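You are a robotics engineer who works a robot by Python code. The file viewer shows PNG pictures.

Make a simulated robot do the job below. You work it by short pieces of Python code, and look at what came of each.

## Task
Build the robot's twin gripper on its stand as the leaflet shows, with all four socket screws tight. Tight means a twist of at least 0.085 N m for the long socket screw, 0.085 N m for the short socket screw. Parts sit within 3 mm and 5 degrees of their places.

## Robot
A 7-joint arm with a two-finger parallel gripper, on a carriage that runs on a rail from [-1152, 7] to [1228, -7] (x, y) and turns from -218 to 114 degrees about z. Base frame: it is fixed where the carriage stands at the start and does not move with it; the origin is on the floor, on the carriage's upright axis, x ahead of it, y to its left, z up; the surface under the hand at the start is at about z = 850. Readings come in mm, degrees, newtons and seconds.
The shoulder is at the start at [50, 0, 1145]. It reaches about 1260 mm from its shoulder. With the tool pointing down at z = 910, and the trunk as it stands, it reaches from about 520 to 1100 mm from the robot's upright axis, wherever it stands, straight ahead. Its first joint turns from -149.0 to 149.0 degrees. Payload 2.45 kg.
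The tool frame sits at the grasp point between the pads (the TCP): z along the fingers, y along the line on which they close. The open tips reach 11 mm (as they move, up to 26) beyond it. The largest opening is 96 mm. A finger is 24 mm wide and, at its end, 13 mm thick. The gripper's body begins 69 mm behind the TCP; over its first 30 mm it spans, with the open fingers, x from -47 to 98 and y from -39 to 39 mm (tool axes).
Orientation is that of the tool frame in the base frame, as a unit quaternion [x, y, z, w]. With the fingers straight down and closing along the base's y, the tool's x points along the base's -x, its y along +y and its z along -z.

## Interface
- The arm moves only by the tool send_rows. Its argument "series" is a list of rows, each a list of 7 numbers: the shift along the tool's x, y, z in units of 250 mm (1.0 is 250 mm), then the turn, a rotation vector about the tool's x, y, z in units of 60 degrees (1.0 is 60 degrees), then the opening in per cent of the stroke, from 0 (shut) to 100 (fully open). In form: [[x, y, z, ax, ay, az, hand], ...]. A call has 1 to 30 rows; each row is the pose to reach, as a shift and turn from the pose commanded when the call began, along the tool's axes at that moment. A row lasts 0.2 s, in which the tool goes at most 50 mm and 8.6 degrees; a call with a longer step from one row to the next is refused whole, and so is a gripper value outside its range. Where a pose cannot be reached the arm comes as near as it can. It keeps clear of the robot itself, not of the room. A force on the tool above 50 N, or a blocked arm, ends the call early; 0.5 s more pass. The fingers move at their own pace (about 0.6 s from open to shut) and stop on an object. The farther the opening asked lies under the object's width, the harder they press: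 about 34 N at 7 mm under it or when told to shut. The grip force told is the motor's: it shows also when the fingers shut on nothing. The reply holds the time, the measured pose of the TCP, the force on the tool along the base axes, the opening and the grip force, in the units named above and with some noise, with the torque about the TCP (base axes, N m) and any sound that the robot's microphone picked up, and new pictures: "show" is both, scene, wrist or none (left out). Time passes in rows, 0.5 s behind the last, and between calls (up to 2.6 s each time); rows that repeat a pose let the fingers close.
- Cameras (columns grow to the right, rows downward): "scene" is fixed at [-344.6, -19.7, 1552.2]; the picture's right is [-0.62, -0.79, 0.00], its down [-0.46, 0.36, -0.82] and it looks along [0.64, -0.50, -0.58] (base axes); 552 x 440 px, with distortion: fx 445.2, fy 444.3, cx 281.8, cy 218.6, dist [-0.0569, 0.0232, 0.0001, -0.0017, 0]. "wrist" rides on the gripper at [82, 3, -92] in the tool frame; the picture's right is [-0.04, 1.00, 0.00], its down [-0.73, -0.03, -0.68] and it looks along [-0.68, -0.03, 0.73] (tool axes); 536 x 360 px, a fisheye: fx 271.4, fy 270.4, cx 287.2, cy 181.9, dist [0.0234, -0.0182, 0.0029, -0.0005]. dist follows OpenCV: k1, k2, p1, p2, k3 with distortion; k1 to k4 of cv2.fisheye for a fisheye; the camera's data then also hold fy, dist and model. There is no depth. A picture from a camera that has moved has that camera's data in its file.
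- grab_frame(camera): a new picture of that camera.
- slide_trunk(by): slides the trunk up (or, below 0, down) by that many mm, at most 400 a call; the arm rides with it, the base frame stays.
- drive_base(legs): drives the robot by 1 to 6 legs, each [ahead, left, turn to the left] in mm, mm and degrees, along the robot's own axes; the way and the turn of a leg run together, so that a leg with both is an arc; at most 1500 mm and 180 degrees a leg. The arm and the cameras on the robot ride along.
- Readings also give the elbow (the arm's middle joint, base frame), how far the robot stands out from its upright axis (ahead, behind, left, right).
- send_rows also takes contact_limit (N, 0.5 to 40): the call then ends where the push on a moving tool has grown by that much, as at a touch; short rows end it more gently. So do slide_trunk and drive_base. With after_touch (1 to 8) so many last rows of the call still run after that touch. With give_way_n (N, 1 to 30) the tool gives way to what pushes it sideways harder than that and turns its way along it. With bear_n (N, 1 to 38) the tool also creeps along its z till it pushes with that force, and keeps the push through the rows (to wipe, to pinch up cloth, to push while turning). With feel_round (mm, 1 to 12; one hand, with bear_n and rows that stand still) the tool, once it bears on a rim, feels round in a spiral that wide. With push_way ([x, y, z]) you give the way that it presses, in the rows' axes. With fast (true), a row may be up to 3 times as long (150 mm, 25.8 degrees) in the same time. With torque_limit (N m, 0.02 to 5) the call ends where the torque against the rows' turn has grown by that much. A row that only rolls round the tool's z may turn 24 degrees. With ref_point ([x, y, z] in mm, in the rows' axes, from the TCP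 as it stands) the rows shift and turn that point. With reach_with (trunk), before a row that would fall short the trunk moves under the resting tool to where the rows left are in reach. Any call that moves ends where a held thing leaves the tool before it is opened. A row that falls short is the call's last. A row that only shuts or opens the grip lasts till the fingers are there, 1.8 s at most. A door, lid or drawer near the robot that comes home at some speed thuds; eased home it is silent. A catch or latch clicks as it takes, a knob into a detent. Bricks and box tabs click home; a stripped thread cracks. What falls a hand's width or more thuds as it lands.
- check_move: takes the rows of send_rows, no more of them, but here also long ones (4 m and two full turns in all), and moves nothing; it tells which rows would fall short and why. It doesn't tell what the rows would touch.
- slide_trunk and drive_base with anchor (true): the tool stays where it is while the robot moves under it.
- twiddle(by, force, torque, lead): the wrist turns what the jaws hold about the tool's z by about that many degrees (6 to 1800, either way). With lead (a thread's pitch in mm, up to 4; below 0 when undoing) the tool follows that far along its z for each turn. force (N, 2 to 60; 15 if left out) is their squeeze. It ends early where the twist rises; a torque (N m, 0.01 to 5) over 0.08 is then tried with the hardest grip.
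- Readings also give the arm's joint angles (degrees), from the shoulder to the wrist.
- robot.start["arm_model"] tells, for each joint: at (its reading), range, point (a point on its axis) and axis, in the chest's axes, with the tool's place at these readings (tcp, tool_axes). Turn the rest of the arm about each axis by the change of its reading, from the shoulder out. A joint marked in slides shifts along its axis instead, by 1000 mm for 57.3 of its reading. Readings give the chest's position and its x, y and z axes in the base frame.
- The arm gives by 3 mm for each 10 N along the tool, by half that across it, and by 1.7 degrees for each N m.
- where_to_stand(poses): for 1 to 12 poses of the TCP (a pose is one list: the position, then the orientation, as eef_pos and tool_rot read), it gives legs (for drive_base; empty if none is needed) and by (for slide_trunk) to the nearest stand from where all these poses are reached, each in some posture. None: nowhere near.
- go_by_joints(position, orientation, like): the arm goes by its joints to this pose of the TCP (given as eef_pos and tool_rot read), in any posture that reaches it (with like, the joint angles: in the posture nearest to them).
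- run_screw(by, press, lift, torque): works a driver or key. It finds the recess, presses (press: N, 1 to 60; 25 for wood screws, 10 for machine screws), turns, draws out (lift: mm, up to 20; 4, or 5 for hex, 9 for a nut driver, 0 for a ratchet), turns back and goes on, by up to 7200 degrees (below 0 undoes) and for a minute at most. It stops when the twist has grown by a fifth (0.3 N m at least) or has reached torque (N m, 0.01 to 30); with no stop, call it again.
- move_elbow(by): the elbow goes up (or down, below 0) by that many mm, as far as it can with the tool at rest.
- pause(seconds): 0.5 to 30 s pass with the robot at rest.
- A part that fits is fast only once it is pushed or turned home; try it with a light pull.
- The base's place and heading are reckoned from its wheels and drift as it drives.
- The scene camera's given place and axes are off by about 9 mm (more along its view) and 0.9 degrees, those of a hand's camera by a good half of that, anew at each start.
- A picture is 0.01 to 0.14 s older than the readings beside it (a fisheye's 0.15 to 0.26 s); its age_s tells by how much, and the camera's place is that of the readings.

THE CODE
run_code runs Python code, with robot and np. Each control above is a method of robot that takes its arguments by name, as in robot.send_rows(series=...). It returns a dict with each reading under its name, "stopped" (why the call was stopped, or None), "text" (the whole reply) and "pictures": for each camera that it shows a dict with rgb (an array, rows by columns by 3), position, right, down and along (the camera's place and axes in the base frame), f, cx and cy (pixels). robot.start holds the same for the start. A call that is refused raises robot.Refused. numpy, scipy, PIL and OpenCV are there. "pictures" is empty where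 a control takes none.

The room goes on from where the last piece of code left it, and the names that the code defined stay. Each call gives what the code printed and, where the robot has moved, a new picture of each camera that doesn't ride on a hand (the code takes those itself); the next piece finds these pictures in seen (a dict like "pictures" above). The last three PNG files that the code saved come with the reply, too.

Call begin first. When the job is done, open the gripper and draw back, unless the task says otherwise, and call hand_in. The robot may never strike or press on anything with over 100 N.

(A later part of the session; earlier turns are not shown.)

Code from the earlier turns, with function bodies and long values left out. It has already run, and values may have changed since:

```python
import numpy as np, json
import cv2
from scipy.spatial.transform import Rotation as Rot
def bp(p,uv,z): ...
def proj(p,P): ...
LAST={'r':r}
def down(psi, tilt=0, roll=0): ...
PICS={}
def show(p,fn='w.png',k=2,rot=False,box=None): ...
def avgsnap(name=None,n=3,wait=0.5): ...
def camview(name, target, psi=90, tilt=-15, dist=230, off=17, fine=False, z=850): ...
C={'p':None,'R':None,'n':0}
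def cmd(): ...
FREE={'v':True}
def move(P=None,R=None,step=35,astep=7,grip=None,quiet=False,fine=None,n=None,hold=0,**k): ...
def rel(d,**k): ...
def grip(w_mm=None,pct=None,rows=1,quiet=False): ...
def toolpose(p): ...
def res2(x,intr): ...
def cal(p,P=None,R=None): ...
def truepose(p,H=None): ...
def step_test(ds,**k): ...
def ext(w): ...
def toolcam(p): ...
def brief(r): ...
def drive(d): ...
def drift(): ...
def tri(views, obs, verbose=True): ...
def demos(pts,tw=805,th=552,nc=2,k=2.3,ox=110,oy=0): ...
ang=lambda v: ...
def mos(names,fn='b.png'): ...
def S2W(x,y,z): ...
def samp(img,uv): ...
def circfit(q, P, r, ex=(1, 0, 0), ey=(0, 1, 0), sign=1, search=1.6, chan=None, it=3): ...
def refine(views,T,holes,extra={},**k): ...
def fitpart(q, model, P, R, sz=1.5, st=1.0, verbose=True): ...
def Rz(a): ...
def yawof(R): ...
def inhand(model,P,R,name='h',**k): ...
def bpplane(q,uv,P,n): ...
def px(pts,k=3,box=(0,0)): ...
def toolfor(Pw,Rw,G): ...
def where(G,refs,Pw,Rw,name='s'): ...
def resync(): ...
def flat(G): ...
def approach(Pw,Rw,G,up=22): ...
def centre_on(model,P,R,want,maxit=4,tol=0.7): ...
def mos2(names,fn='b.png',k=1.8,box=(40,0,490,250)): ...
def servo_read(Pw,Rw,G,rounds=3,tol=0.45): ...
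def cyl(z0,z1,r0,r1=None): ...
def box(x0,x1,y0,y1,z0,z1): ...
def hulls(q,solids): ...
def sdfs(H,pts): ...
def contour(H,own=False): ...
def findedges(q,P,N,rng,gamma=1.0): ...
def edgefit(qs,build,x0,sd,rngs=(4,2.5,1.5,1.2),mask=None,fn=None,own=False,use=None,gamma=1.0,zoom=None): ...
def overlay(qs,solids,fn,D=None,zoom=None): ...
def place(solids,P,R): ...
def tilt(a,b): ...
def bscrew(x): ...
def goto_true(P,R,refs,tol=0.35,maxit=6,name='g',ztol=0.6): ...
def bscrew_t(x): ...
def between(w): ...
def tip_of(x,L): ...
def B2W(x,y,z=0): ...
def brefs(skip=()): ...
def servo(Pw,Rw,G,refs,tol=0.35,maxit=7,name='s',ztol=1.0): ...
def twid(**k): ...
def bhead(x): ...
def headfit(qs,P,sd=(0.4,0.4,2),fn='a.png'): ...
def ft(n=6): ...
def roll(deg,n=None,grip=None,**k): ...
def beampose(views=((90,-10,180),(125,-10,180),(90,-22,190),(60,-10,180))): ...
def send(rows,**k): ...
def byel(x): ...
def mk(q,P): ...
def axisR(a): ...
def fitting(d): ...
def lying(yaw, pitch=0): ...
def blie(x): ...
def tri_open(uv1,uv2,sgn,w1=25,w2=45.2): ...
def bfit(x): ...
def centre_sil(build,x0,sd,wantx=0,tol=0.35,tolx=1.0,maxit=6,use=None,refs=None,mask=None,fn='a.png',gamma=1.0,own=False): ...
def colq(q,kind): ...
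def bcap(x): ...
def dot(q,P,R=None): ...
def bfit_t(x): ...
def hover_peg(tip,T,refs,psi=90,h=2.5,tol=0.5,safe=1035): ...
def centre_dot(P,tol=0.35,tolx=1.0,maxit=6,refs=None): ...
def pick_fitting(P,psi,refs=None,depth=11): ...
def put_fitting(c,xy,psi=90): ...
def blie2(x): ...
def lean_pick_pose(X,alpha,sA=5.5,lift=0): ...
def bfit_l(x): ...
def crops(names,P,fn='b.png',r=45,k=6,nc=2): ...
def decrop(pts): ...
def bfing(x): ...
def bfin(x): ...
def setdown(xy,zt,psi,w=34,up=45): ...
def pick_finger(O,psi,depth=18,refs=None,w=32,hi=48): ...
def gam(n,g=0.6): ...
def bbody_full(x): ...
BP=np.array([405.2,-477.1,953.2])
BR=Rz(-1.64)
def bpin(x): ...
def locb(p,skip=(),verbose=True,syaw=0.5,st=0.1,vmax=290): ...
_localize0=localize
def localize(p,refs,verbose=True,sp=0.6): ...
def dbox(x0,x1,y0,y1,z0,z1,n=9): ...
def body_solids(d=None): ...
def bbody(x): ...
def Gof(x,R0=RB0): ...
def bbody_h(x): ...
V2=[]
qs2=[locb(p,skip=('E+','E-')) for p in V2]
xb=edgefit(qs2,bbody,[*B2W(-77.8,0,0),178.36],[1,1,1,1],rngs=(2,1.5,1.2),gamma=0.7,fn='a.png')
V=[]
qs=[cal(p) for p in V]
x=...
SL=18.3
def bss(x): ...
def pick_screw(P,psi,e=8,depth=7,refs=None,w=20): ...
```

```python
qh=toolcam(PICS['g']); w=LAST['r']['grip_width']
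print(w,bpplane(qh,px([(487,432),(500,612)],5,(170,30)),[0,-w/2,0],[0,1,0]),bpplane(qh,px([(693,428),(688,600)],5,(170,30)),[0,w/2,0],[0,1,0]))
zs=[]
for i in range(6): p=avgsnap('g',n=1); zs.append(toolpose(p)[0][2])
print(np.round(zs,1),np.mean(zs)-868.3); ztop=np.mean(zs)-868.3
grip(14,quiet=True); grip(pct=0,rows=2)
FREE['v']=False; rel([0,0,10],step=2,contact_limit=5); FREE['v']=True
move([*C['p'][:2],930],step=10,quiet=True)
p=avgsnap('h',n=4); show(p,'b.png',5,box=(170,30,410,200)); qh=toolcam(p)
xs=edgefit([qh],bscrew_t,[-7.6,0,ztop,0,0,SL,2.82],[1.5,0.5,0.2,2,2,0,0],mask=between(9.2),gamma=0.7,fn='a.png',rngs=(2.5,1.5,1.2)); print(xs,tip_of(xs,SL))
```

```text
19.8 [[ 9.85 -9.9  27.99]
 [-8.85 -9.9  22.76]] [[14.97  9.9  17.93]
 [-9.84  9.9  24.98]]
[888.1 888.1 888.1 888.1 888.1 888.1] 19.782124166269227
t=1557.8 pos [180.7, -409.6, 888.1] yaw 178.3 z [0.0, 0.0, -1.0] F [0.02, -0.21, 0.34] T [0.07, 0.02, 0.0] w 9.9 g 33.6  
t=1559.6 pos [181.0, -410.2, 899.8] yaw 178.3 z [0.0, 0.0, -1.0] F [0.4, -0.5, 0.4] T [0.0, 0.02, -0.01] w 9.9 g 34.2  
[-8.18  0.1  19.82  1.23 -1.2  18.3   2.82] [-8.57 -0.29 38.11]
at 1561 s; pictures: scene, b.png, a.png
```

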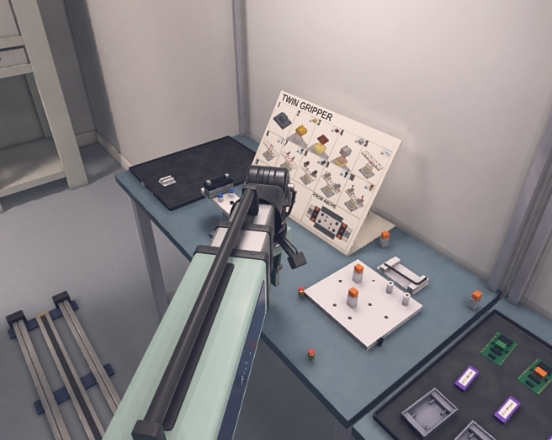

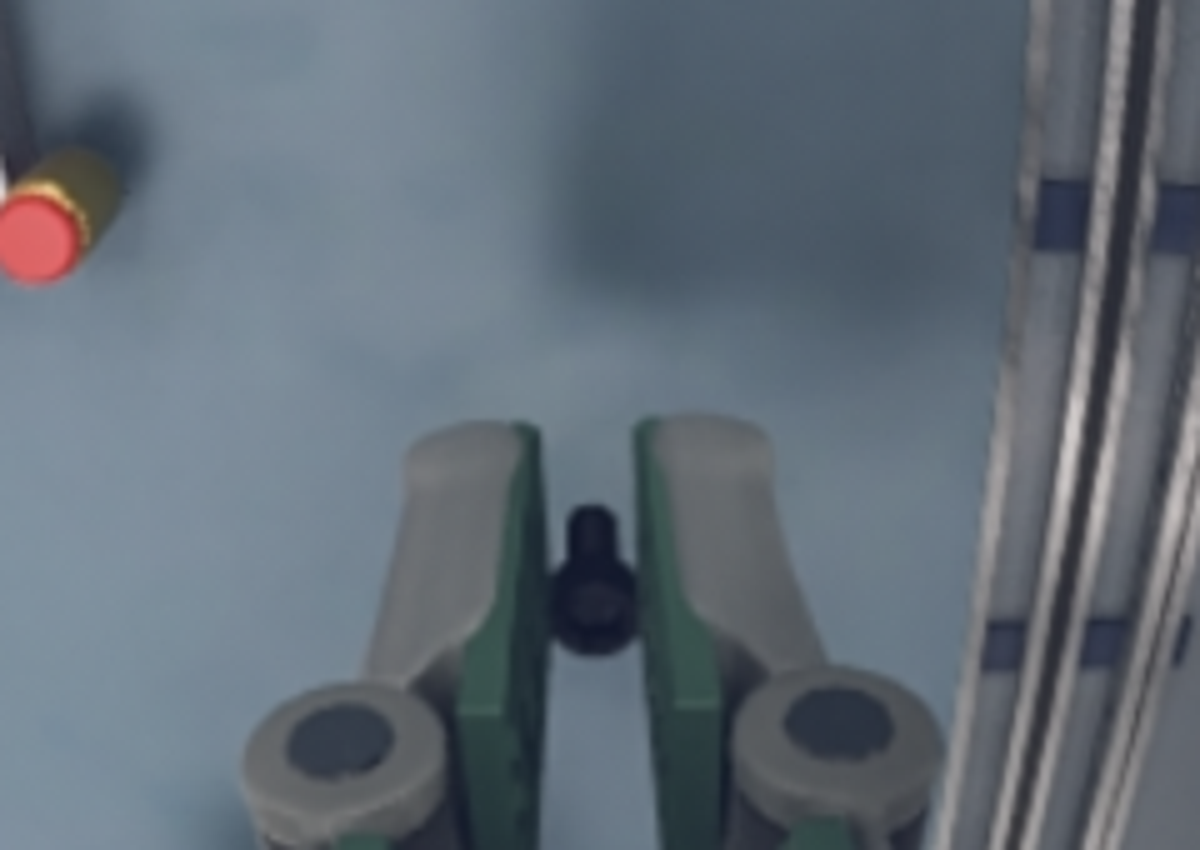

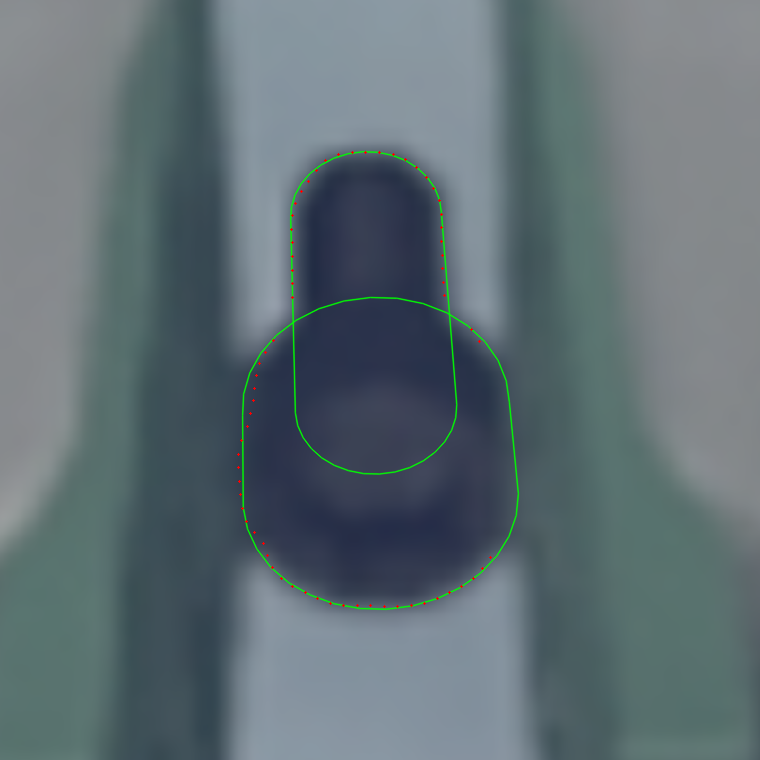

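```python
def bend(x,s=-1):
    L,W,H=x[:3]
    return place([dbox(min(s*L,s*60),max(s*L,s*60),-W,W,-H,0)],BP,BR)+bbody([*B2W(s*77.38,0,0.15),-1.64+(180 if s<0 else 0)])
def mk_end(q,P):
    X=bp(q,P,953); return np.abs(BR.inv().apply(X-BP)[:,0])>80
xe=edgefit(qs2,bend,[121,28,12],[1,1,1],use=[0],mask=mk_end,gamma=0.8,rngs=(3,2,1.2),fn='a.png'); print(xe)
TIP=np.array([-8.3,-0.2,38.1]); PSI=178.36
Gs=(TIP,down(PSI).inv()); TH_=B2W(-106.55,0,7.4)
move([200,-420,1040],quiet=True)
approach(TH_+[0,0,12],Rot.identity(),Gs,up=35)
p=avgsnap('s'); show(p,'b.png',3)
q=cal(p); c,r_,e=circfit(q,TH_,3.45); print(c,r_,e,'in tool',q['Rt'].inv().apply(c-q['P']))
```

```text
[121.83  27.97  11.34]
t=1567.6 pos [290.2, -472.5, 1010.9] yaw 178.3 z [0.0, 0.0, -1.0] F [-0.3, -0.2, -0.3] T [0.03, 0.04, 0.02] w 9.9 g 33.8  
[ 298.56 -474.24  960.6 ] 3.283252955464851 0.11718079320927766 in tool [-7.93 -1.19 49.65]
at 1568 s; pictures: scene, a.png, b.png
```

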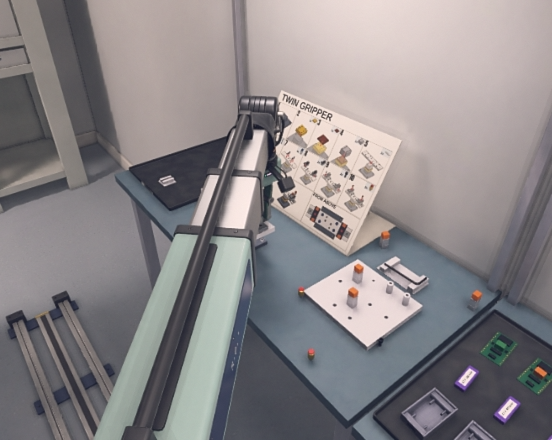

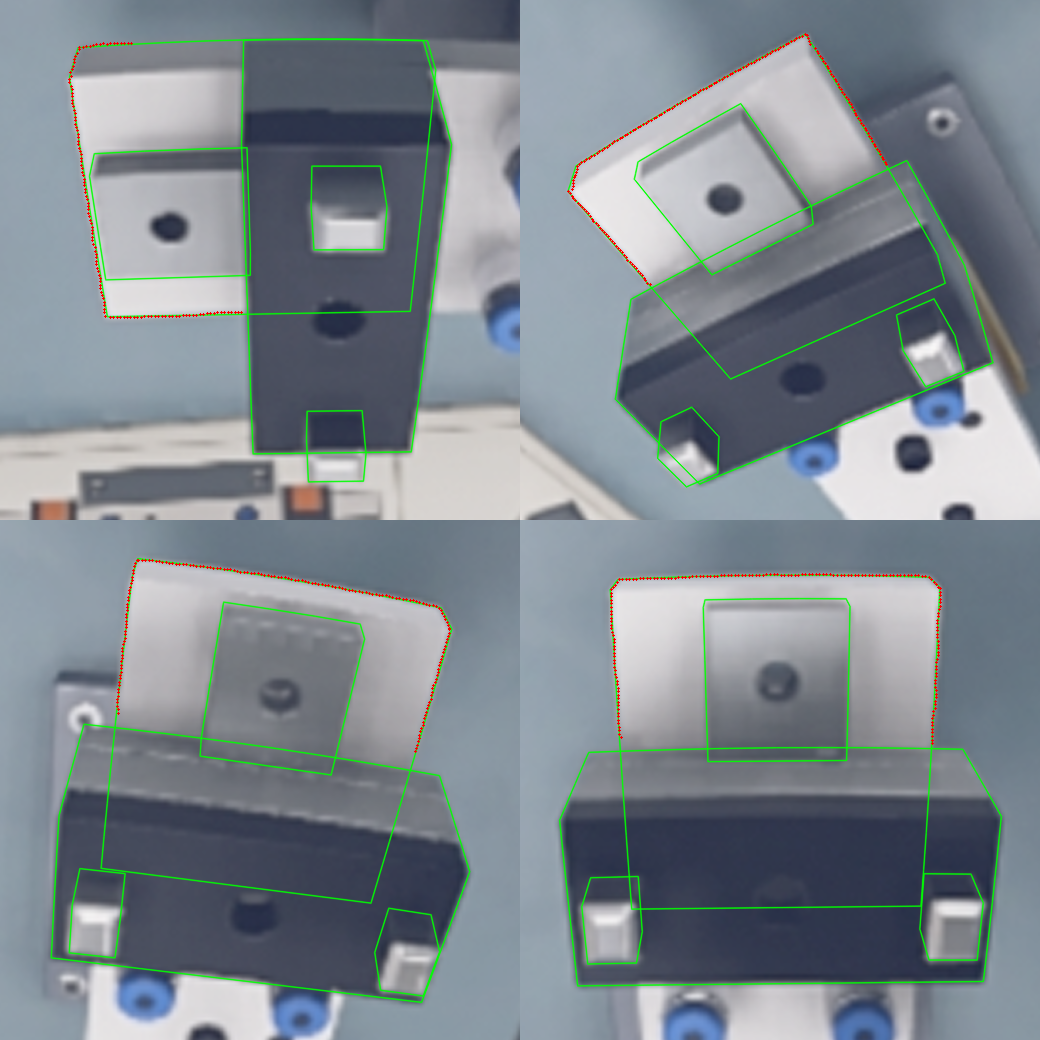

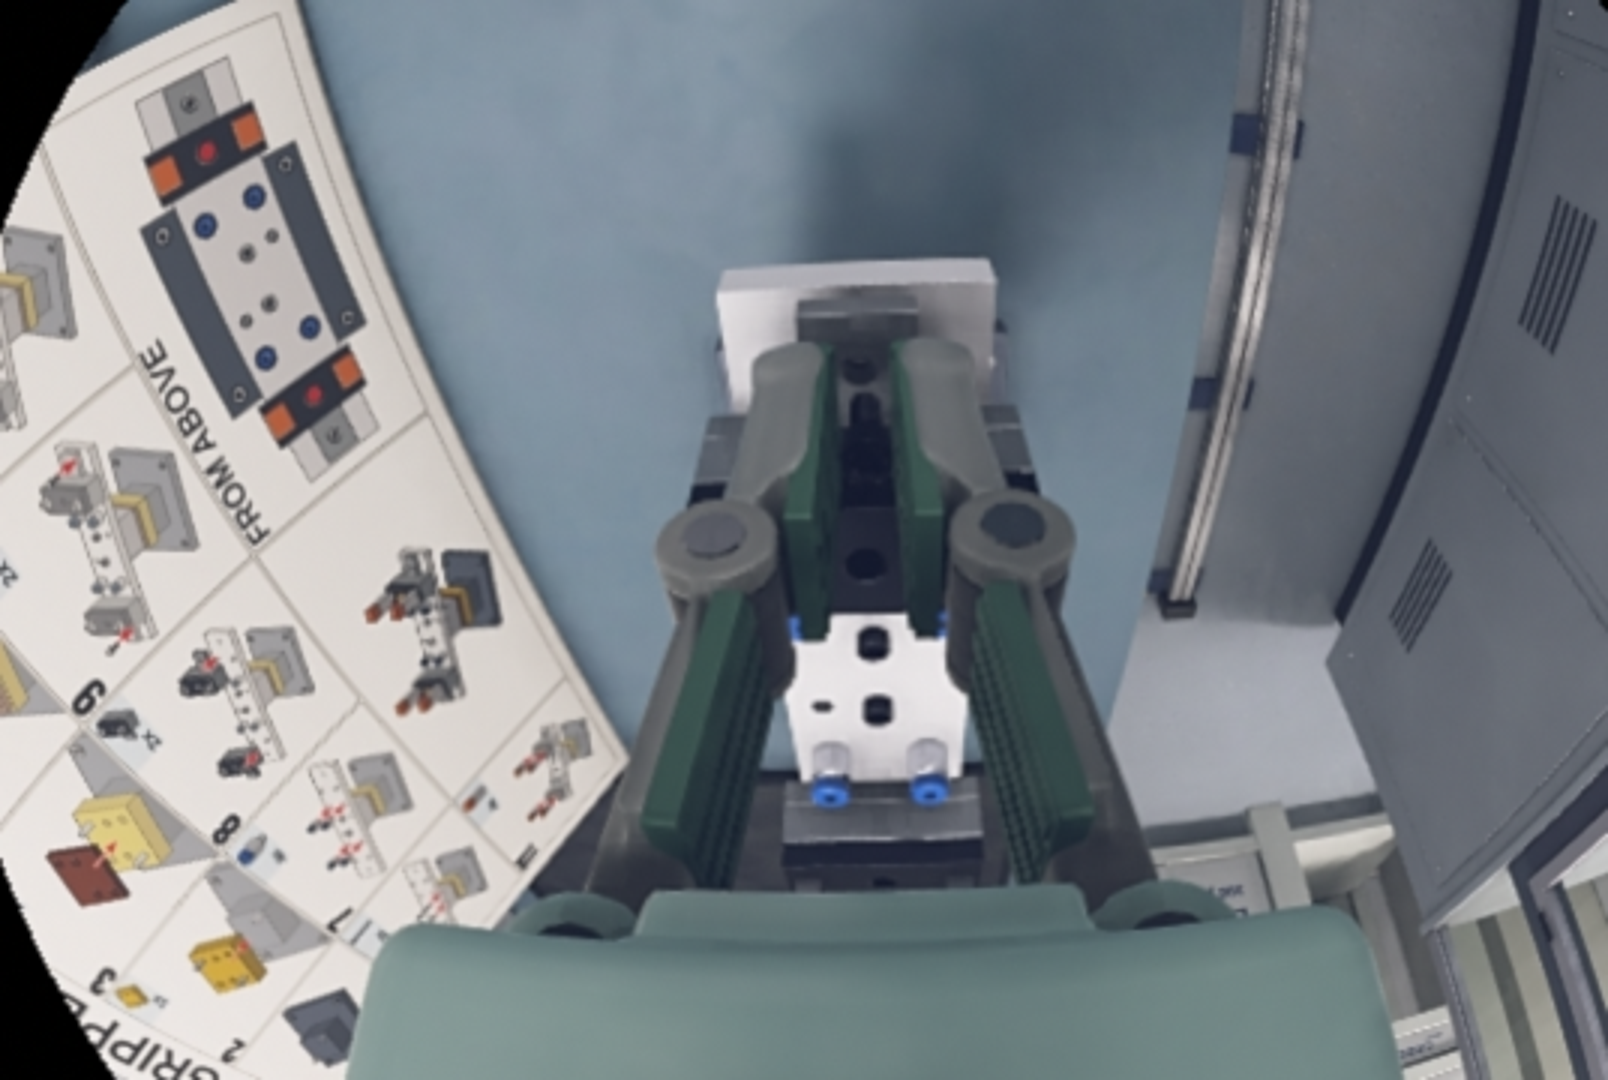

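```python
from scipy.spatial import ConvexHull
def handmask(p,w):
    qh=toolcam(p); m=np.zeros((360,536),np.uint8)
    for S in ([dbox(-12.5,12.5,-w/2-14,w/2+14,-12,27.8)],[dbox(-14,14,-w/2-22,w/2+22,-75,-9)]):
        uv=proj(qh,S[0]); cv2.fillConvexPoly(m,cv2.convexHull(np.round(uv).astype(np.int32)),1)
    return cv2.dilate(m,np.ones((5,5),np.uint8))
ENDS={s:bend(xe,s) for s in(-1,1)}
def locend(p,s=-1,verbose=True,fn=None,sz=0.5):
    q=cal(p); hm=handmask(p,LAST['r']['grip_width']); c=B2W(s*106.7,0,0)
    def build(x): return [c+x[:3]+Rz(x[3]).apply(S-c) for S in ENDS[s]]
    def mk(q,P):
        I=np.round(P).astype(int); return hm[I[:,1].clip(0,359),I[:,0].clip(0,535)]==0
    x=edgefit([q],build,[0,0,0,0],[2,2,sz,0.3],use=[0,1],mask=mk,gamma=0.8,rngs=(4,2,1.2),fn=fn)
    Ri=Rz(-x[3]); q=cal(p,c+Ri.apply(q['P']-c-x[:3]),Ri*q['Rt']); q['n']=1; q['x']=x
    if verbose: print(' locend',x)
    return q
def localize(p,refs,verbose=True,sp=0.6):
    if isinstance(refs,dict): return locb(p,verbose=verbose,**refs)
    if isinstance(refs,int): return locend(p,refs,verbose)
    return _localize0(p,refs,verbose,sp)
q=locend(p,-1,fn='a.png'); c,r_,e=circfit(q,TH_,3.45); print(BR.inv().apply(c-BP),r_,e)
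FREE['v']=False; rel([0,0,-8],step=2,contact_limit=3,quiet=True)
q,e=servo(TH_+[0,0,3],Rot.identity(),Gs,-1,tol=0.35)
show(PICS['s'],'b.png',5,box=(170,30,410,200))
```

```text
locend [-0.62 -0.3  -0.76 -0.01]
[-105.64    0.1     7.4 ] 3.318428266163569 0.10951696044851
 err [-1.62 -1.88 -0.9 ] [ 0.   -0.01  0.01] n 1
 err [ 0.52  0.66 -0.45] [ 0.01 -0.02  0.  ] n 1
 err [-0.18 -0.16 -0.24] [-0.01 -0.02  0.01] n 1
at 1572 s; pictures: scene, a.png, b.png
```

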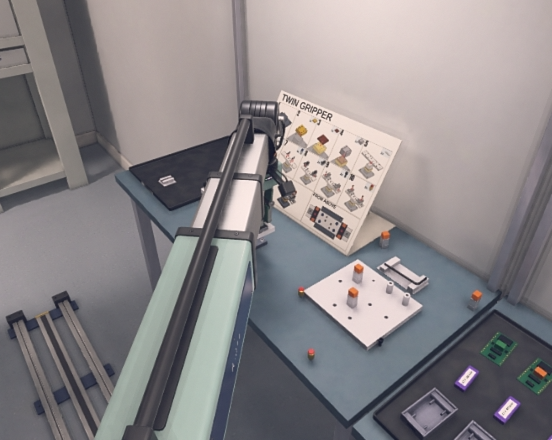

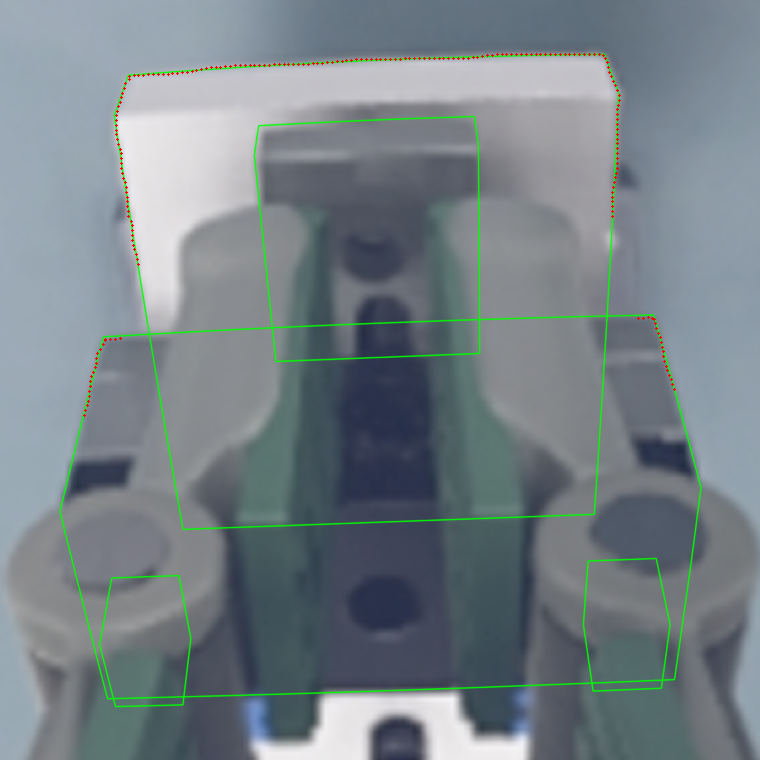

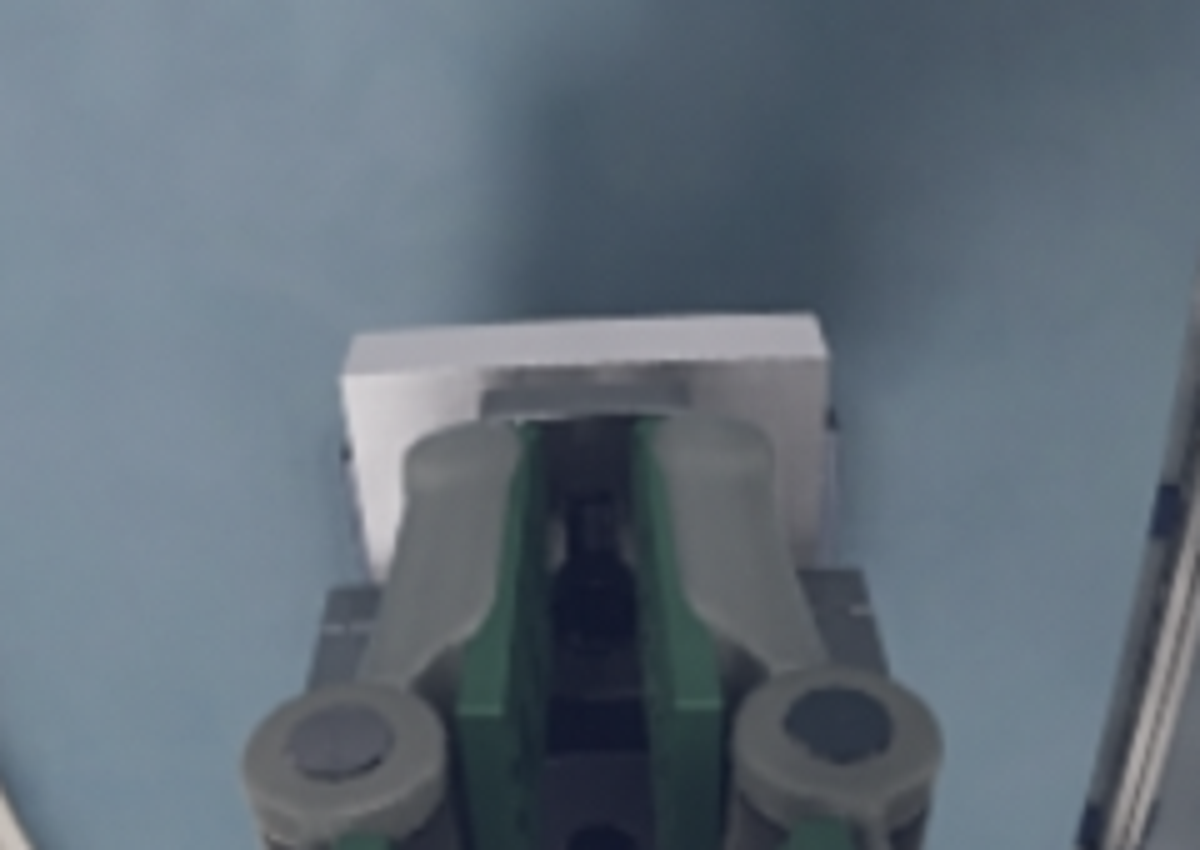

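```python
FREE['v']=False
E0=B2W(-106.7,0,0)
r=rel([0,0,-12.5],step=0.7,contact_limit=2)
d=where(Gs,-1,E0,Rot.identity()); show(PICS['s'],'b.png',5,box=(170,30,410,200))
```

```text
t=1576.7 pos [290.1, -474.6, 990.3] yaw 178.3 z [0.0, 0.002, -1.0] F [-0.6, 0.3, -0.6] T [0.03, -0.01, 0.04] w 9.9 g 33.9 STOP:stopped in row 18: touch 
 locend [-0.4  -0.9  -0.07  0.16]
 part-target [ 0.28 -0.24 -0.88] rot [ 0.01  0.14 -0.23] F [-2.05, -0.14, -0.31] T [0.02, 0.02, 0.0]
at 1577 s; pictures: scene, b.png
```

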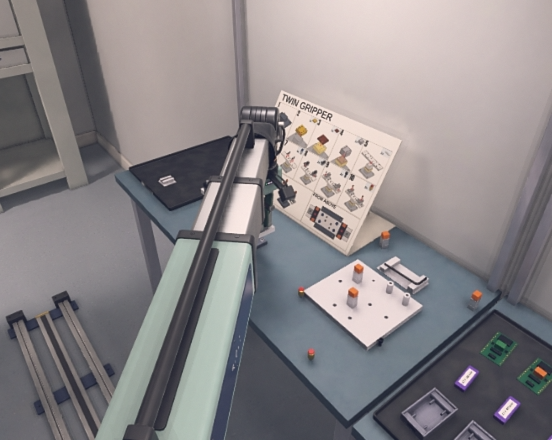

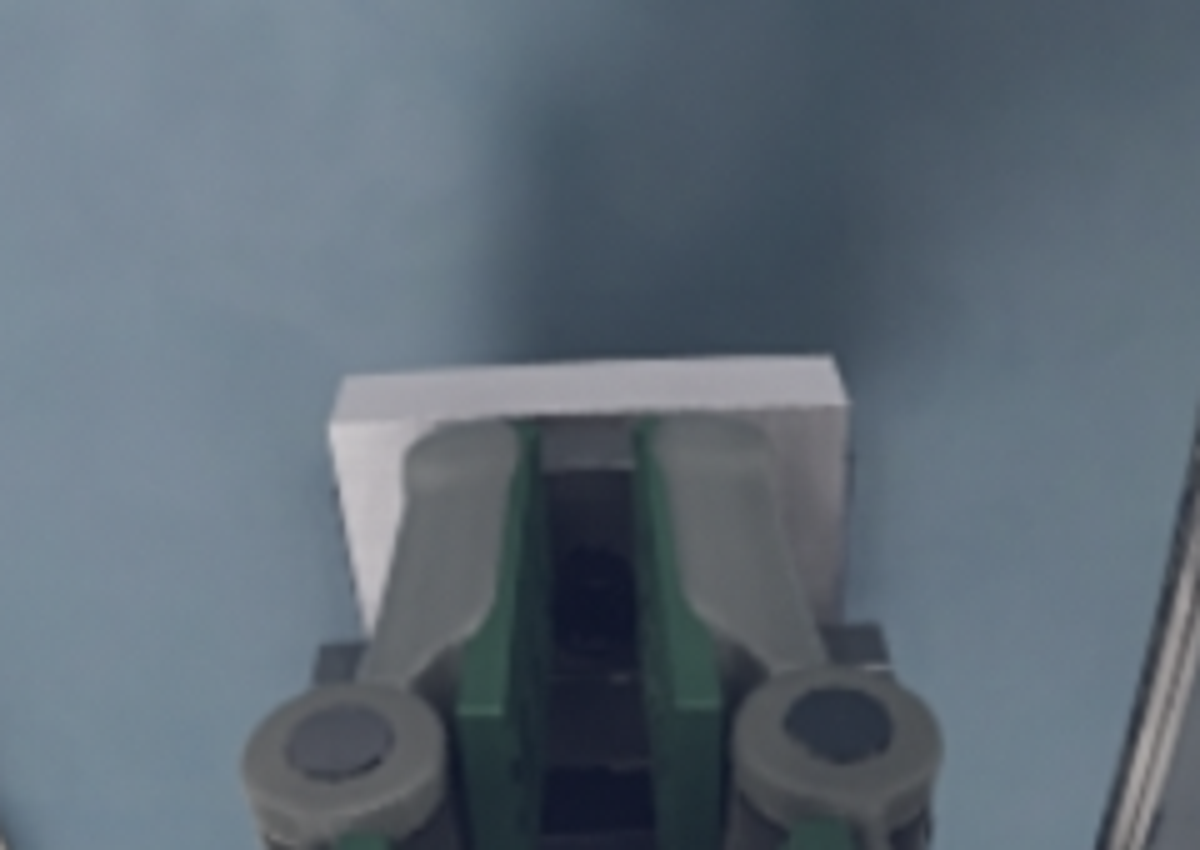

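```python
r=rel([-0.4,0,-0.3],step=0.3,contact_limit=4); print(ft(2))
for i in range(4):
    r=rel([0,0,-0.5],step=0.25,quiet=True,contact_limit=4); F,T=ft(2); print(r['eef_pos'],F,T,r['stopped'])
    if F[2]>1.2 or r['stopped']: break
d=where(Gs,-1,E0,Rot.identity())
```

```text
t=1577.7 pos [290.3, -474.5, 990.5] yaw 178.3 z [-0.002, 0.0, -1.0] F [-3.8, -0.4, 0.6] T [0.01, 0.04, -0.03] w 9.9 g 33.9  
(array([-3.44,  0.02,  0.41]), array([0.01, 0.07, 0.01]))
[290.1, -474.5, 990.2] [-0.68 -0.33  2.21] [ 0.04  0.03 -0.01] None
 locend [-0.42 -0.69 -0.2   0.14]
 part-target [ 0.3  -0.27 -0.97] rot [ 0.    0.04 -0.21] F [-0.33, -0.48, 2.36] T [0.01, 0.02, 0.02]
at 1581 s; pictures: scene
```

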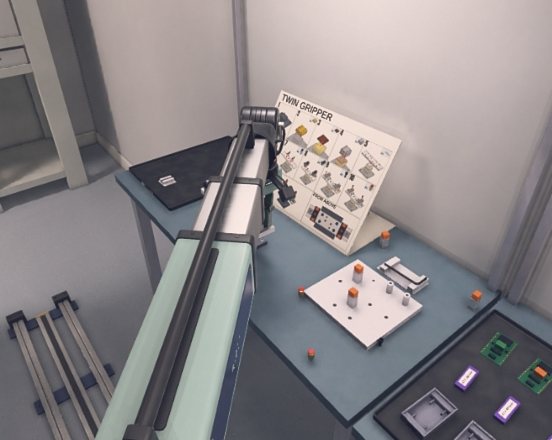

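```python
ST=dict(S=None,e=8.2,psi=PSI,th=0,total=0)
def st_init(e,psi):
    ST.update(S=C['p']+C['R'].apply([-e,0,0]),e=e,psi=psi,th=0,total=0)
def st_pose(th,dz=0):
    R=down(ST['psi']+th); return ST['S']+[0,0,dz]+R.apply([ST['e'],0,0]),R
def st_rows(seq):
    p0,R0=cmd(); rows=[]
    for th,dz,g in seq:
        P,R=st_pose(th,dz); rows.append([float(v) for v in list(R0.inv().apply(P-p0)/250)+list(np.degrees((R0.inv()*R).as_rotvec())/60)+[g]])
    return rows
def st_turn(to,dz=0,g=0,astep=7,hold=1,**k):
    a=ST['th']; n=max(1,int(np.ceil(abs(to-a)/astep)))
    r=send(st_rows([(a+(to-a)*i/n,dz*i/n,g) for i in range(1,n+1)]+[(to,dz,g)]*hold),**k)
    if r['stopped']:
        th=(yawof(C['R'])-ST['psi']+180)%360-180; ST['th']=th; ST['S'][2]+=dz*(th-a)/(to-a)
    else: ST['th']=to; ST['S'][2]+=dz
    return r
def stroke(A=27,wopen=13.5,g=0,dzr=0,press=0,verbose=True,**k):
    FREE['v']=False
    if ST['th']<A-1:
        grip(wopen,quiet=True); r=st_turn(A,dz=dzr,g=100*wopen/96,astep=8,hold=0)
        Fo=np.array(r['wrist_force']) if 'wrist_force' in r else None
        assert not r['stopped'],r['text']
        r=grip(pct=g,quiet=True)
    a=ST['th']; r=st_turn(-A,dz=-2*A/360-press,g=g,hold=2,**k); ST['total']+=a-ST['th']
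    if verbose: print('tot %4.0f'%ST['total'],'th %.0f'%ST['th'],r['eef_pos'],'F',r.get('mean force'),'T',r['wrist_torque'],'w',r['grip_width'],r['stopped'] and r['stopped'][:60])
    return r
print(LAST['r'].keys())
st_init(8.2,PSI)
r=st_turn(-27,dz=-0.1,hold=2,astep=5); ST['total']=27; print(r['text'])
p=avgsnap('s'); show(p,'b.png',5,box=(170,30,410,200))
```

```text
dict_keys(['stopped', 'text', 'time', 'eef_pos', 'tool_rot', 'wrist_force', 'mean force', 'wrist_torque', 'grip_width', 'grasp_force', 'joint angles', 'elbow', 'trunk travel left (down, up)', 'robot x, y, heading', 'stands out', 'chest position', 'chest axes', 'pictures'])
time: 1582.7
eef_pos: [291.2, -470.0, 989.7]
tool_rot: [0.247, 0.969, 0.0, 0.001]
wrist_force: [-1.0, 0.1, 2.2]
mean force: [-0.78, -0.1, 3.35]
wrist_torque: [0.0, 0.04, 0.02]
grip_width: 9.9
grasp_force: 33.8
joint angles: [44.4, 94.4, 6.2, 6.2, 0.0, -94.5, -15.8]
elbow: [218.2, -403.0, 1201.0]
joints allow a turn about the tool's z of: [180.0, -150.0]
trunk travel left (down, up): [-659.0, 51.0]
robot x, y, heading: [-237.8, 2.5, -0.1]
stands out: [1679.0, 1122.0, 241.0, 524.0]
chest position: [-240.5, 2.2, 1154.1]
chest axes: [[1.0, 0.0004, 0.0002], [-0.0004, 1.0, -0.0001], [-0.0002, 0.0001, 1.0]]
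at 1583 s; pictures: scene, b.png
```

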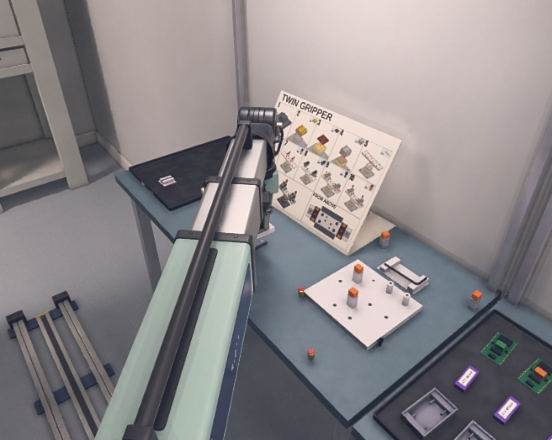

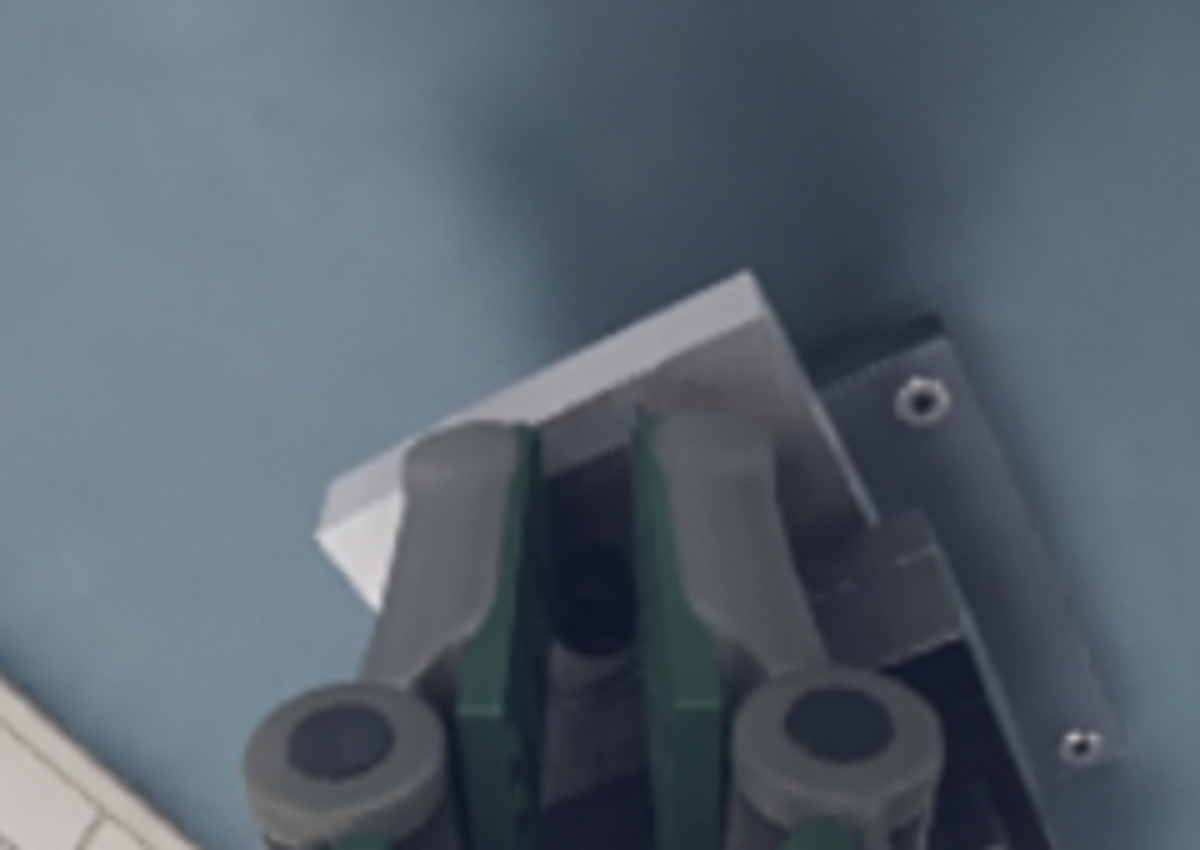

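```python
for i in range(8):
    r=stroke(dzr=0.55+(0.6 if i==0 else 0),press=0.4)
    if np.abs(r['mean force']).max()>7: break
r=rel([0,0,1.2],step=0.3,quiet=True,contact_limit=5); print(r['eef_pos'],ft(2))
r=rel([0,0,-0.8],step=0.3,quiet=True); print(r['eef_pos'],ft(1)); ST['S'][2]=C['p'][2]
```

```text
tot   81 th -27 [290.8, -469.8, 990.3] F [-1.66, -0.28, -0.24] T [0.02, -0.05, 0.03] w 9.4 None
tot  135 th -27 [290.0, -469.9, 991.1] F [-0.59, -0.43, 2.83] T [-0.04, 0.03, -0.03] w 9.0 None
tot  189 th -27 [291.4, -469.7, 991.1] F [-0.53, -0.05, 3.06] T [0.02, 0.03, -0.01] w 9.8 None
tot  243 th -27 [292.1, -471.1, 989.0] F [-0.1, 0.32, 0.08] T [0.02, 0.03, -0.01] w 9.4 None
tot  297 th -27 [292.0, -470.8, 990.6] F [-1.86, -0.97, 2.32] T [0.01, 0.02, -0.01] w 9.7 None
tot  351 th -27 [291.3, -469.4, 991.3] F [-0.37, 0.3, 2.76] T [-0.03, -0.01, 0.02] w 9.6 None
tot  405 th -27 [290.5, -470.6, 991.1] F [0.38, 0.61, 2.12] T [0.02, -0.02, 0.0] w 9.9 None
tot  459 th -27 [290.5, -470.1, 991.2] F [-0.99, 0.0, -0.2] T [0.02, 0.0, 0.03] w 10.1 None
[291.1, -471.2, 990.9] (array([ 0.18,  0.08, -0.6 ]), array([-0.01,  0.06, -0.01]))
[291.0, -471.2, 990.9] (array([ 0.18,  0.06, -0.75]), array([0.02, 0.05, 0.02]))
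at 1631 s; pictures: scene
```

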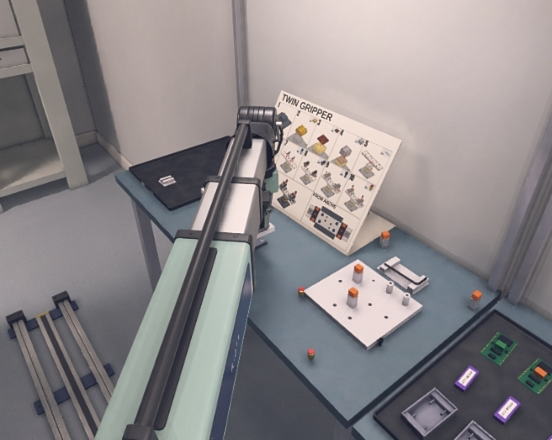

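```python
def st_look(s,h0,fn='a.png',w=32):
    FREE['v']=False
    grip(13.5,quiet=True); st_turn(0,g=100*13.5/96,hold=0); grip(w,quiet=True)
    p=avgsnap('s',n=4); q=locend(p,s); E=B2W(s*106.7,0,0)
    hb=lambda x: place([cyl(-5.3,0,4.7)],x[:3],Rot.identity())
    x=edgefit([q],hb,E+[0,0,h0],[0.05,0.5,3],gamma=0.45,rngs=(3,2,1.2),fn=fn)
    tp=q['P']+q['Rt'].apply([-ST['e'],0,26.7])
    print(' head',BR.inv().apply(x-BP),'pivot/tips',BR.inv().apply(tp-BP)); return x,q
x,q=st_look(-1,16.2); 
pp=dict(PICS['s']); pp['rgb']=(255*(pp['rgb']/255.)**0.55).astype(np.uint8); show(pp,'b.png',5,box=(170,30,410,200))
```

```text
locend [-0.24 -0.85 -0.06 -0.01]
 head [-106.7    -0.03   16.22] pivot/tips [-106.1     0.31   12.23]
at 1634 s; pictures: scene, a.png, b.png
```

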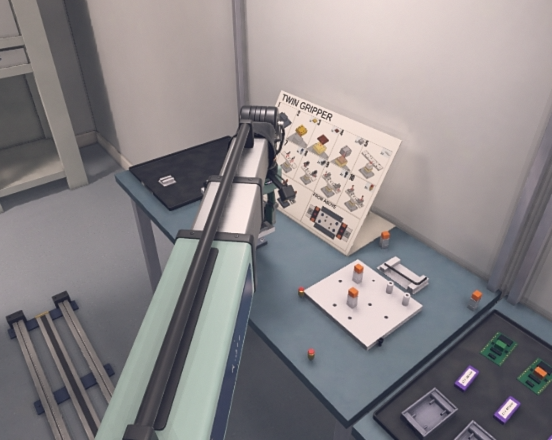

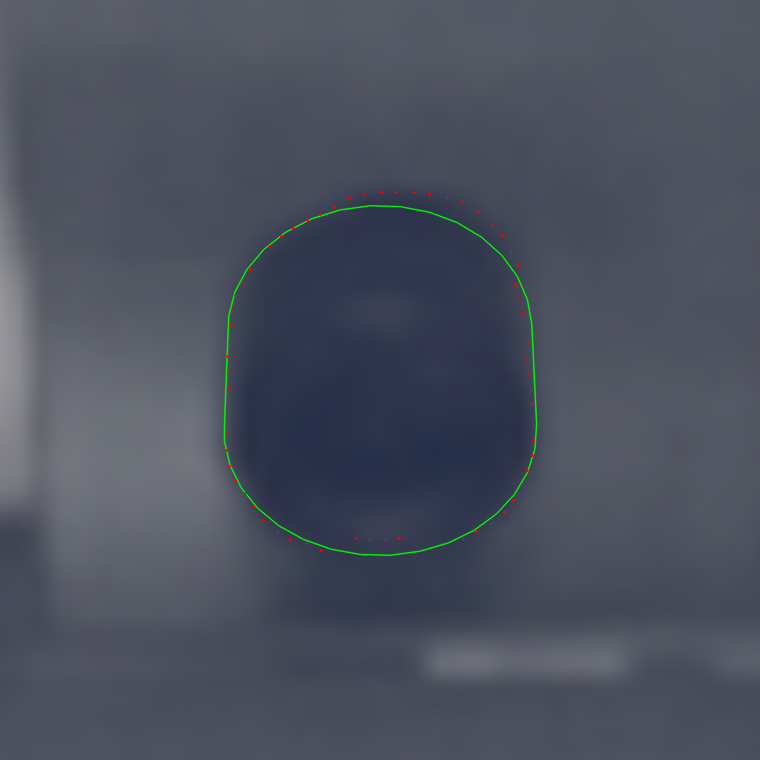

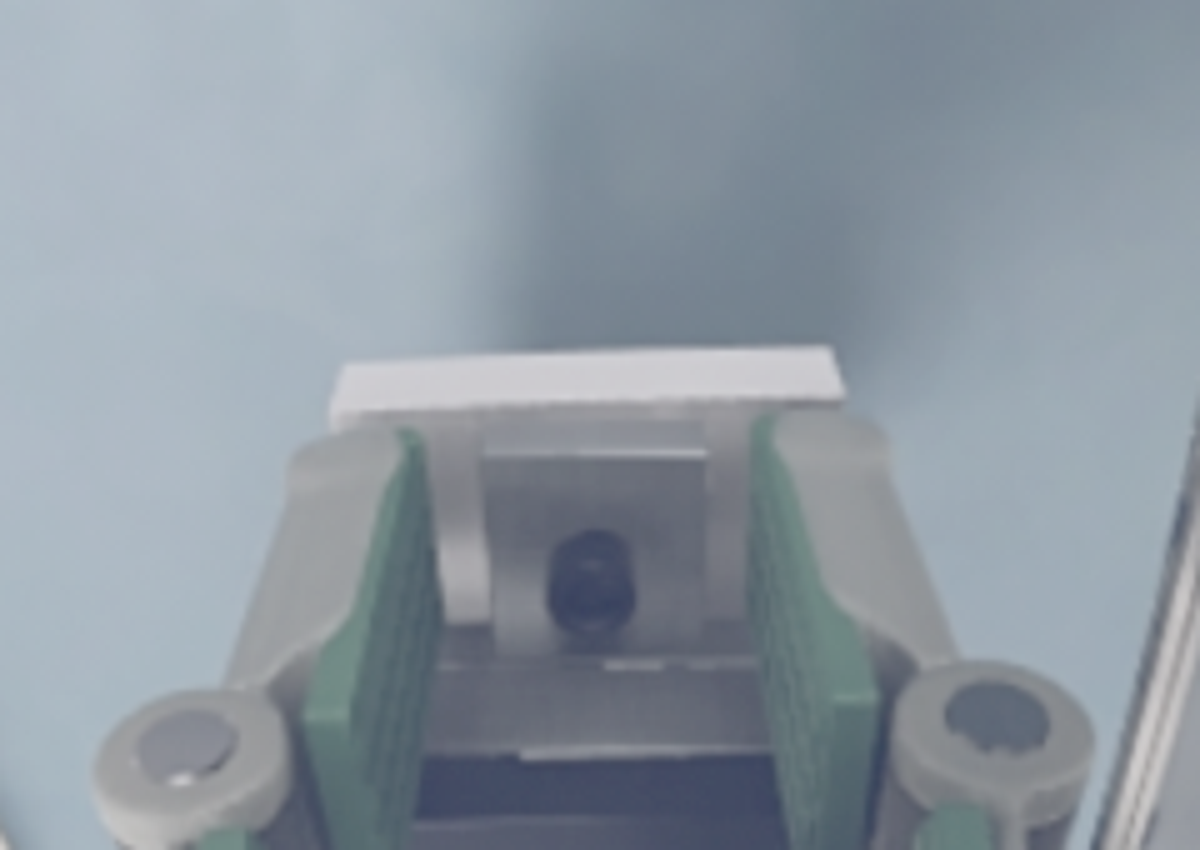

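```python
grip(13.5,quiet=True)
r=st_turn(0,dz=-3.0,g=100*13.5/96,contact_limit=3); print(r['stopped'],r['eef_pos'])
for i in range(16):
    r=stroke(dzr=0.15,torque_limit=0.12)
    if np.abs(r['mean force'] if r.get('mean force') is not None else r['wrist_force']).max()>8 or r['stopped']: break
x,q=st_look(-1,13.8)
```

```text
None [290.4, -474.8, 988.2]
tot  513 th -27 [290.7, -470.4, 988.1] F [-0.79, 0.55, -0.03] T [-0.01, -0.03, 0.0] w 9.8 None
tot  567 th -27 [291.8, -470.4, 987.8] F [1.38, -0.08, 0.31] T [0.02, 0.0, 0.03] w 9.6 None
tot  621 th -27 [290.9, -469.2, 987.6] F [0.2, 0.76, 0.17] T [0.01, 0.02, -0.03] w 9.6 None
tot  675 th -27 [290.7, -470.2, 987.7] F [-1.66, -0.08, 0.06] T [-0.02, -0.02, -0.02] w 9.5 None
tot  729 th -27 [291.4, -470.4, 988.4] F [0.1, 0.53, 2.53] T [0.06, -0.01, 0.03] w 10.0 None
tot  783 th -27 [292.0, -470.6, 987.9] F [-1.39, 0.24, -0.46] T [0.02, -0.02, 0.0] w 9.7 None
tot  837 th -27 [293.1, -470.1, 987.8] F [1.33, -0.7, 0.39] T [-0.02, -0.01, -0.03] w 9.6 None
tot  891 th -27 [292.8, -471.1, 988.4] F [1.25, -0.51, 0.46] T [-0.02, -0.01, -0.02] w 9.8 None
tot  945 th -27 [291.3, -470.8, 986.9] F [-2.37, -0.41, 0.25] T [-0.01, 0.0, 0.03] w 9.5 None
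tot  999 th -27 [291.7, -471.2, 987.3] F [-0.62, 0.34, -0.12] T [0.01, 0.01, -0.02] w 10.0 None
tot 1053 th -27 [292.9, -469.8, 988.5] F [-1.01, -0.15, 0.12] T [-0.01, 0.09, 0.01] w 10.1 None
tot 1107 th -27 [291.8, -470.4, 987.5] F [-2.01, -0.5, 0.04] T [-0.03, 0.01, -0.03] w 9.5 None
tot 1161 th -27 [291.6, -471.7, 988.1] F [-1.22, 0.14, 0.64] T [-0.04, 0.1, 0.01] w 9.6 None
tot 1215 th -27 [292.2, -469.9, 988.1] F [-2.3, -1.32, -0.01] T [0.05, -0.01, -0.01] w 9.7 None
tot 1258 th -16 [291.1, -471.0, 987.1] F None T [0.01, 0.02, -0.07] w 9.9 stopped in row 7: the torque grew by the amount asked; the c
 locend [ 0.84  0.6  -0.1  -0.36]
 head [-106.7    -0.13   14.21] pivot/tips [-108.25   -1.48    8.23]
at 1721 s; pictures: scene, a.png
```

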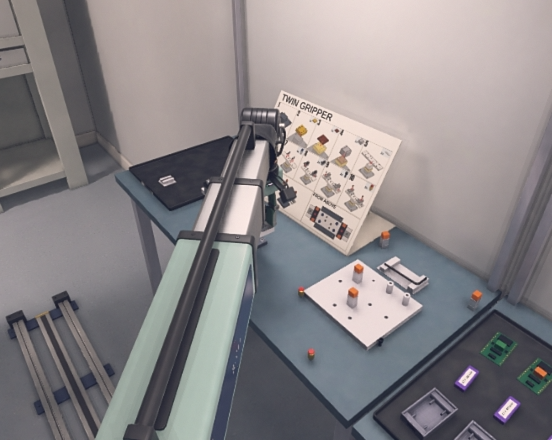

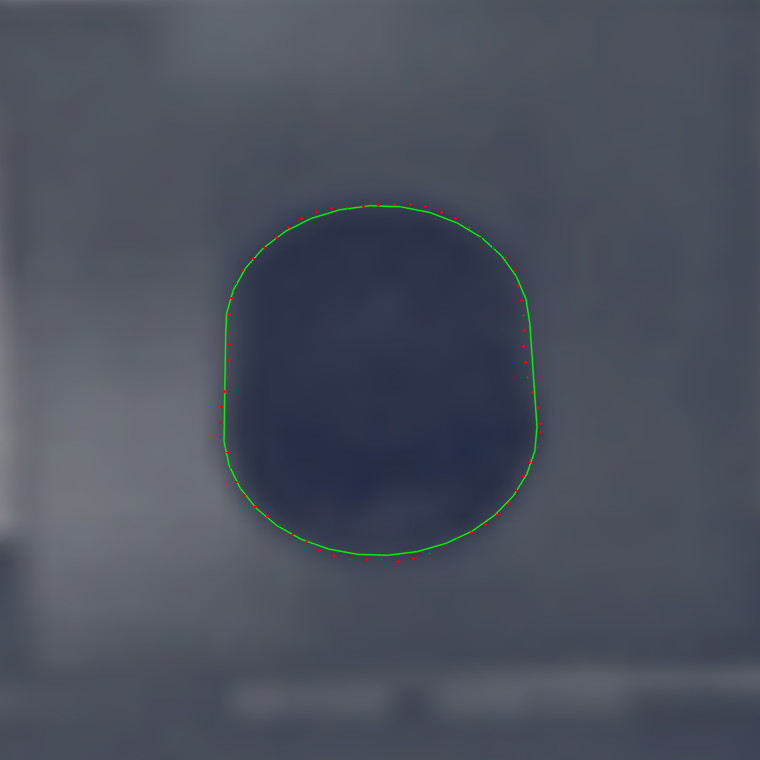

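```python
S_save=dict(ST); S_save['S']=ST['S'].copy()
FREE['v']=False; rel([-3,0,0],step=1.5,quiet=True); rel([0,0,55],step=5,contact_limit=4,quiet=True); FREE['v']=True
grip(80,quiet=True)
def sideviews(s,pre='sv',views=None):
    V=[]; E=B2W(s*106.7,0,10)
    views=views or [(90,35,185),(135,30,185),(180,25,185),(215,15,185)]
    for i,(ps,ti,di) in enumerate(views):
        V.append(camview(pre+'%d'%i,E,psi=ps if s<0 else 180-ps,tilt=ti,dist=di,off=14))
    return V
for ps,ti,di in [(90,35,185),(135,30,185),(180,25,185),(215,15,185)]:
    R=down(ps,ti); a=np.radians(43-14); d=R.apply([-np.sin(a),0,np.cos(a)]); P=B2W(-106.7,0,10)-d*di-R.apply([82,3,-92]); print(ps,P-BP,[np.round(P+R.apply([x_,y_,17])-BP) for x_ in(-12,12) for y_ in(-53,53)], np.linalg.norm(P-R.apply([0,0,217])-[-190,0,1154]))
```

```text
90 [-109.66   49.39   62.77] [array([-163.,   30.,   56.]), array([-57.,  30.,  56.]), array([-163.,   49.,   42.]), array([-57.,  49.,  42.])] 573.8353820646347
135 [-138.17   30.32   66.61] [array([-162.,  -21.,   58.]), array([-87.,  54.,  58.]), array([-177.,   -6.,   46.]), array([-102.,   69.,   46.])] 533.3553988840828
180 [-143.13    0.05   70.01] [array([-125.,  -53.,   60.]), array([-125.,   53.,   60.]), array([-147.,  -53.,   50.]), array([-147.,   53.,   50.])] 601.4790998095439
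215 [-125.82  -14.03   75.44] [array([-82., -48.,  62.]), array([-143.,   39.,   62.]), array([-101.,  -62.,   56.]), array([-162.,   25.,   56.])] 678.401024066751
at 1726 s; pictures: scene
```

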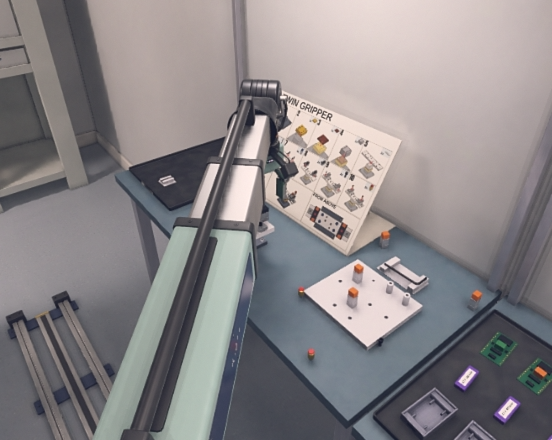

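```python
V=sideviews(-1,views=[(180,25,195),(135,35,195),(95,45,205),(90,10,190)])
qs=[locb(p,skip=('E+','E-')) for p in V]
hb=lambda x: place([cyl(-5.3,0,4.7)],x[:3],Rot.identity())
qs[0]=locend(V[0],-1)
x=edgefit(qs,hb,B2W(-106.7,0,13.5),[0.5,0.5,3],gamma=0.6,rngs=(3,2,1.2),fn='a.png'); print(BR.inv().apply(x-BP))
crops([gam('sv%d'%i,0.7) for i in range(4)],B2W(-106.7,0,10),r=30,k=9)
```

```text
sv0 [ 253.8 -479.  1028.8]
sv1 [ 257.3 -436.1 1021.7]
sv2 [ 289.9 -400.9 1012.7]
sv3 [ 294.  -451.7 1035. ]
no refs
no refs
no refs
 locb ['D1', 'D2', 'b-1+1', 'b+1-1', 'b+1+1'] corr [-0.25  1.15 -0.94] [-0.02 -0.01  0.58] px 0.04
 locend [-0.25 -0.23 -0.91 -0.67]
[-106.61    0.12   14.15]
at 1734 s; pictures: scene, a.png, b.png
```

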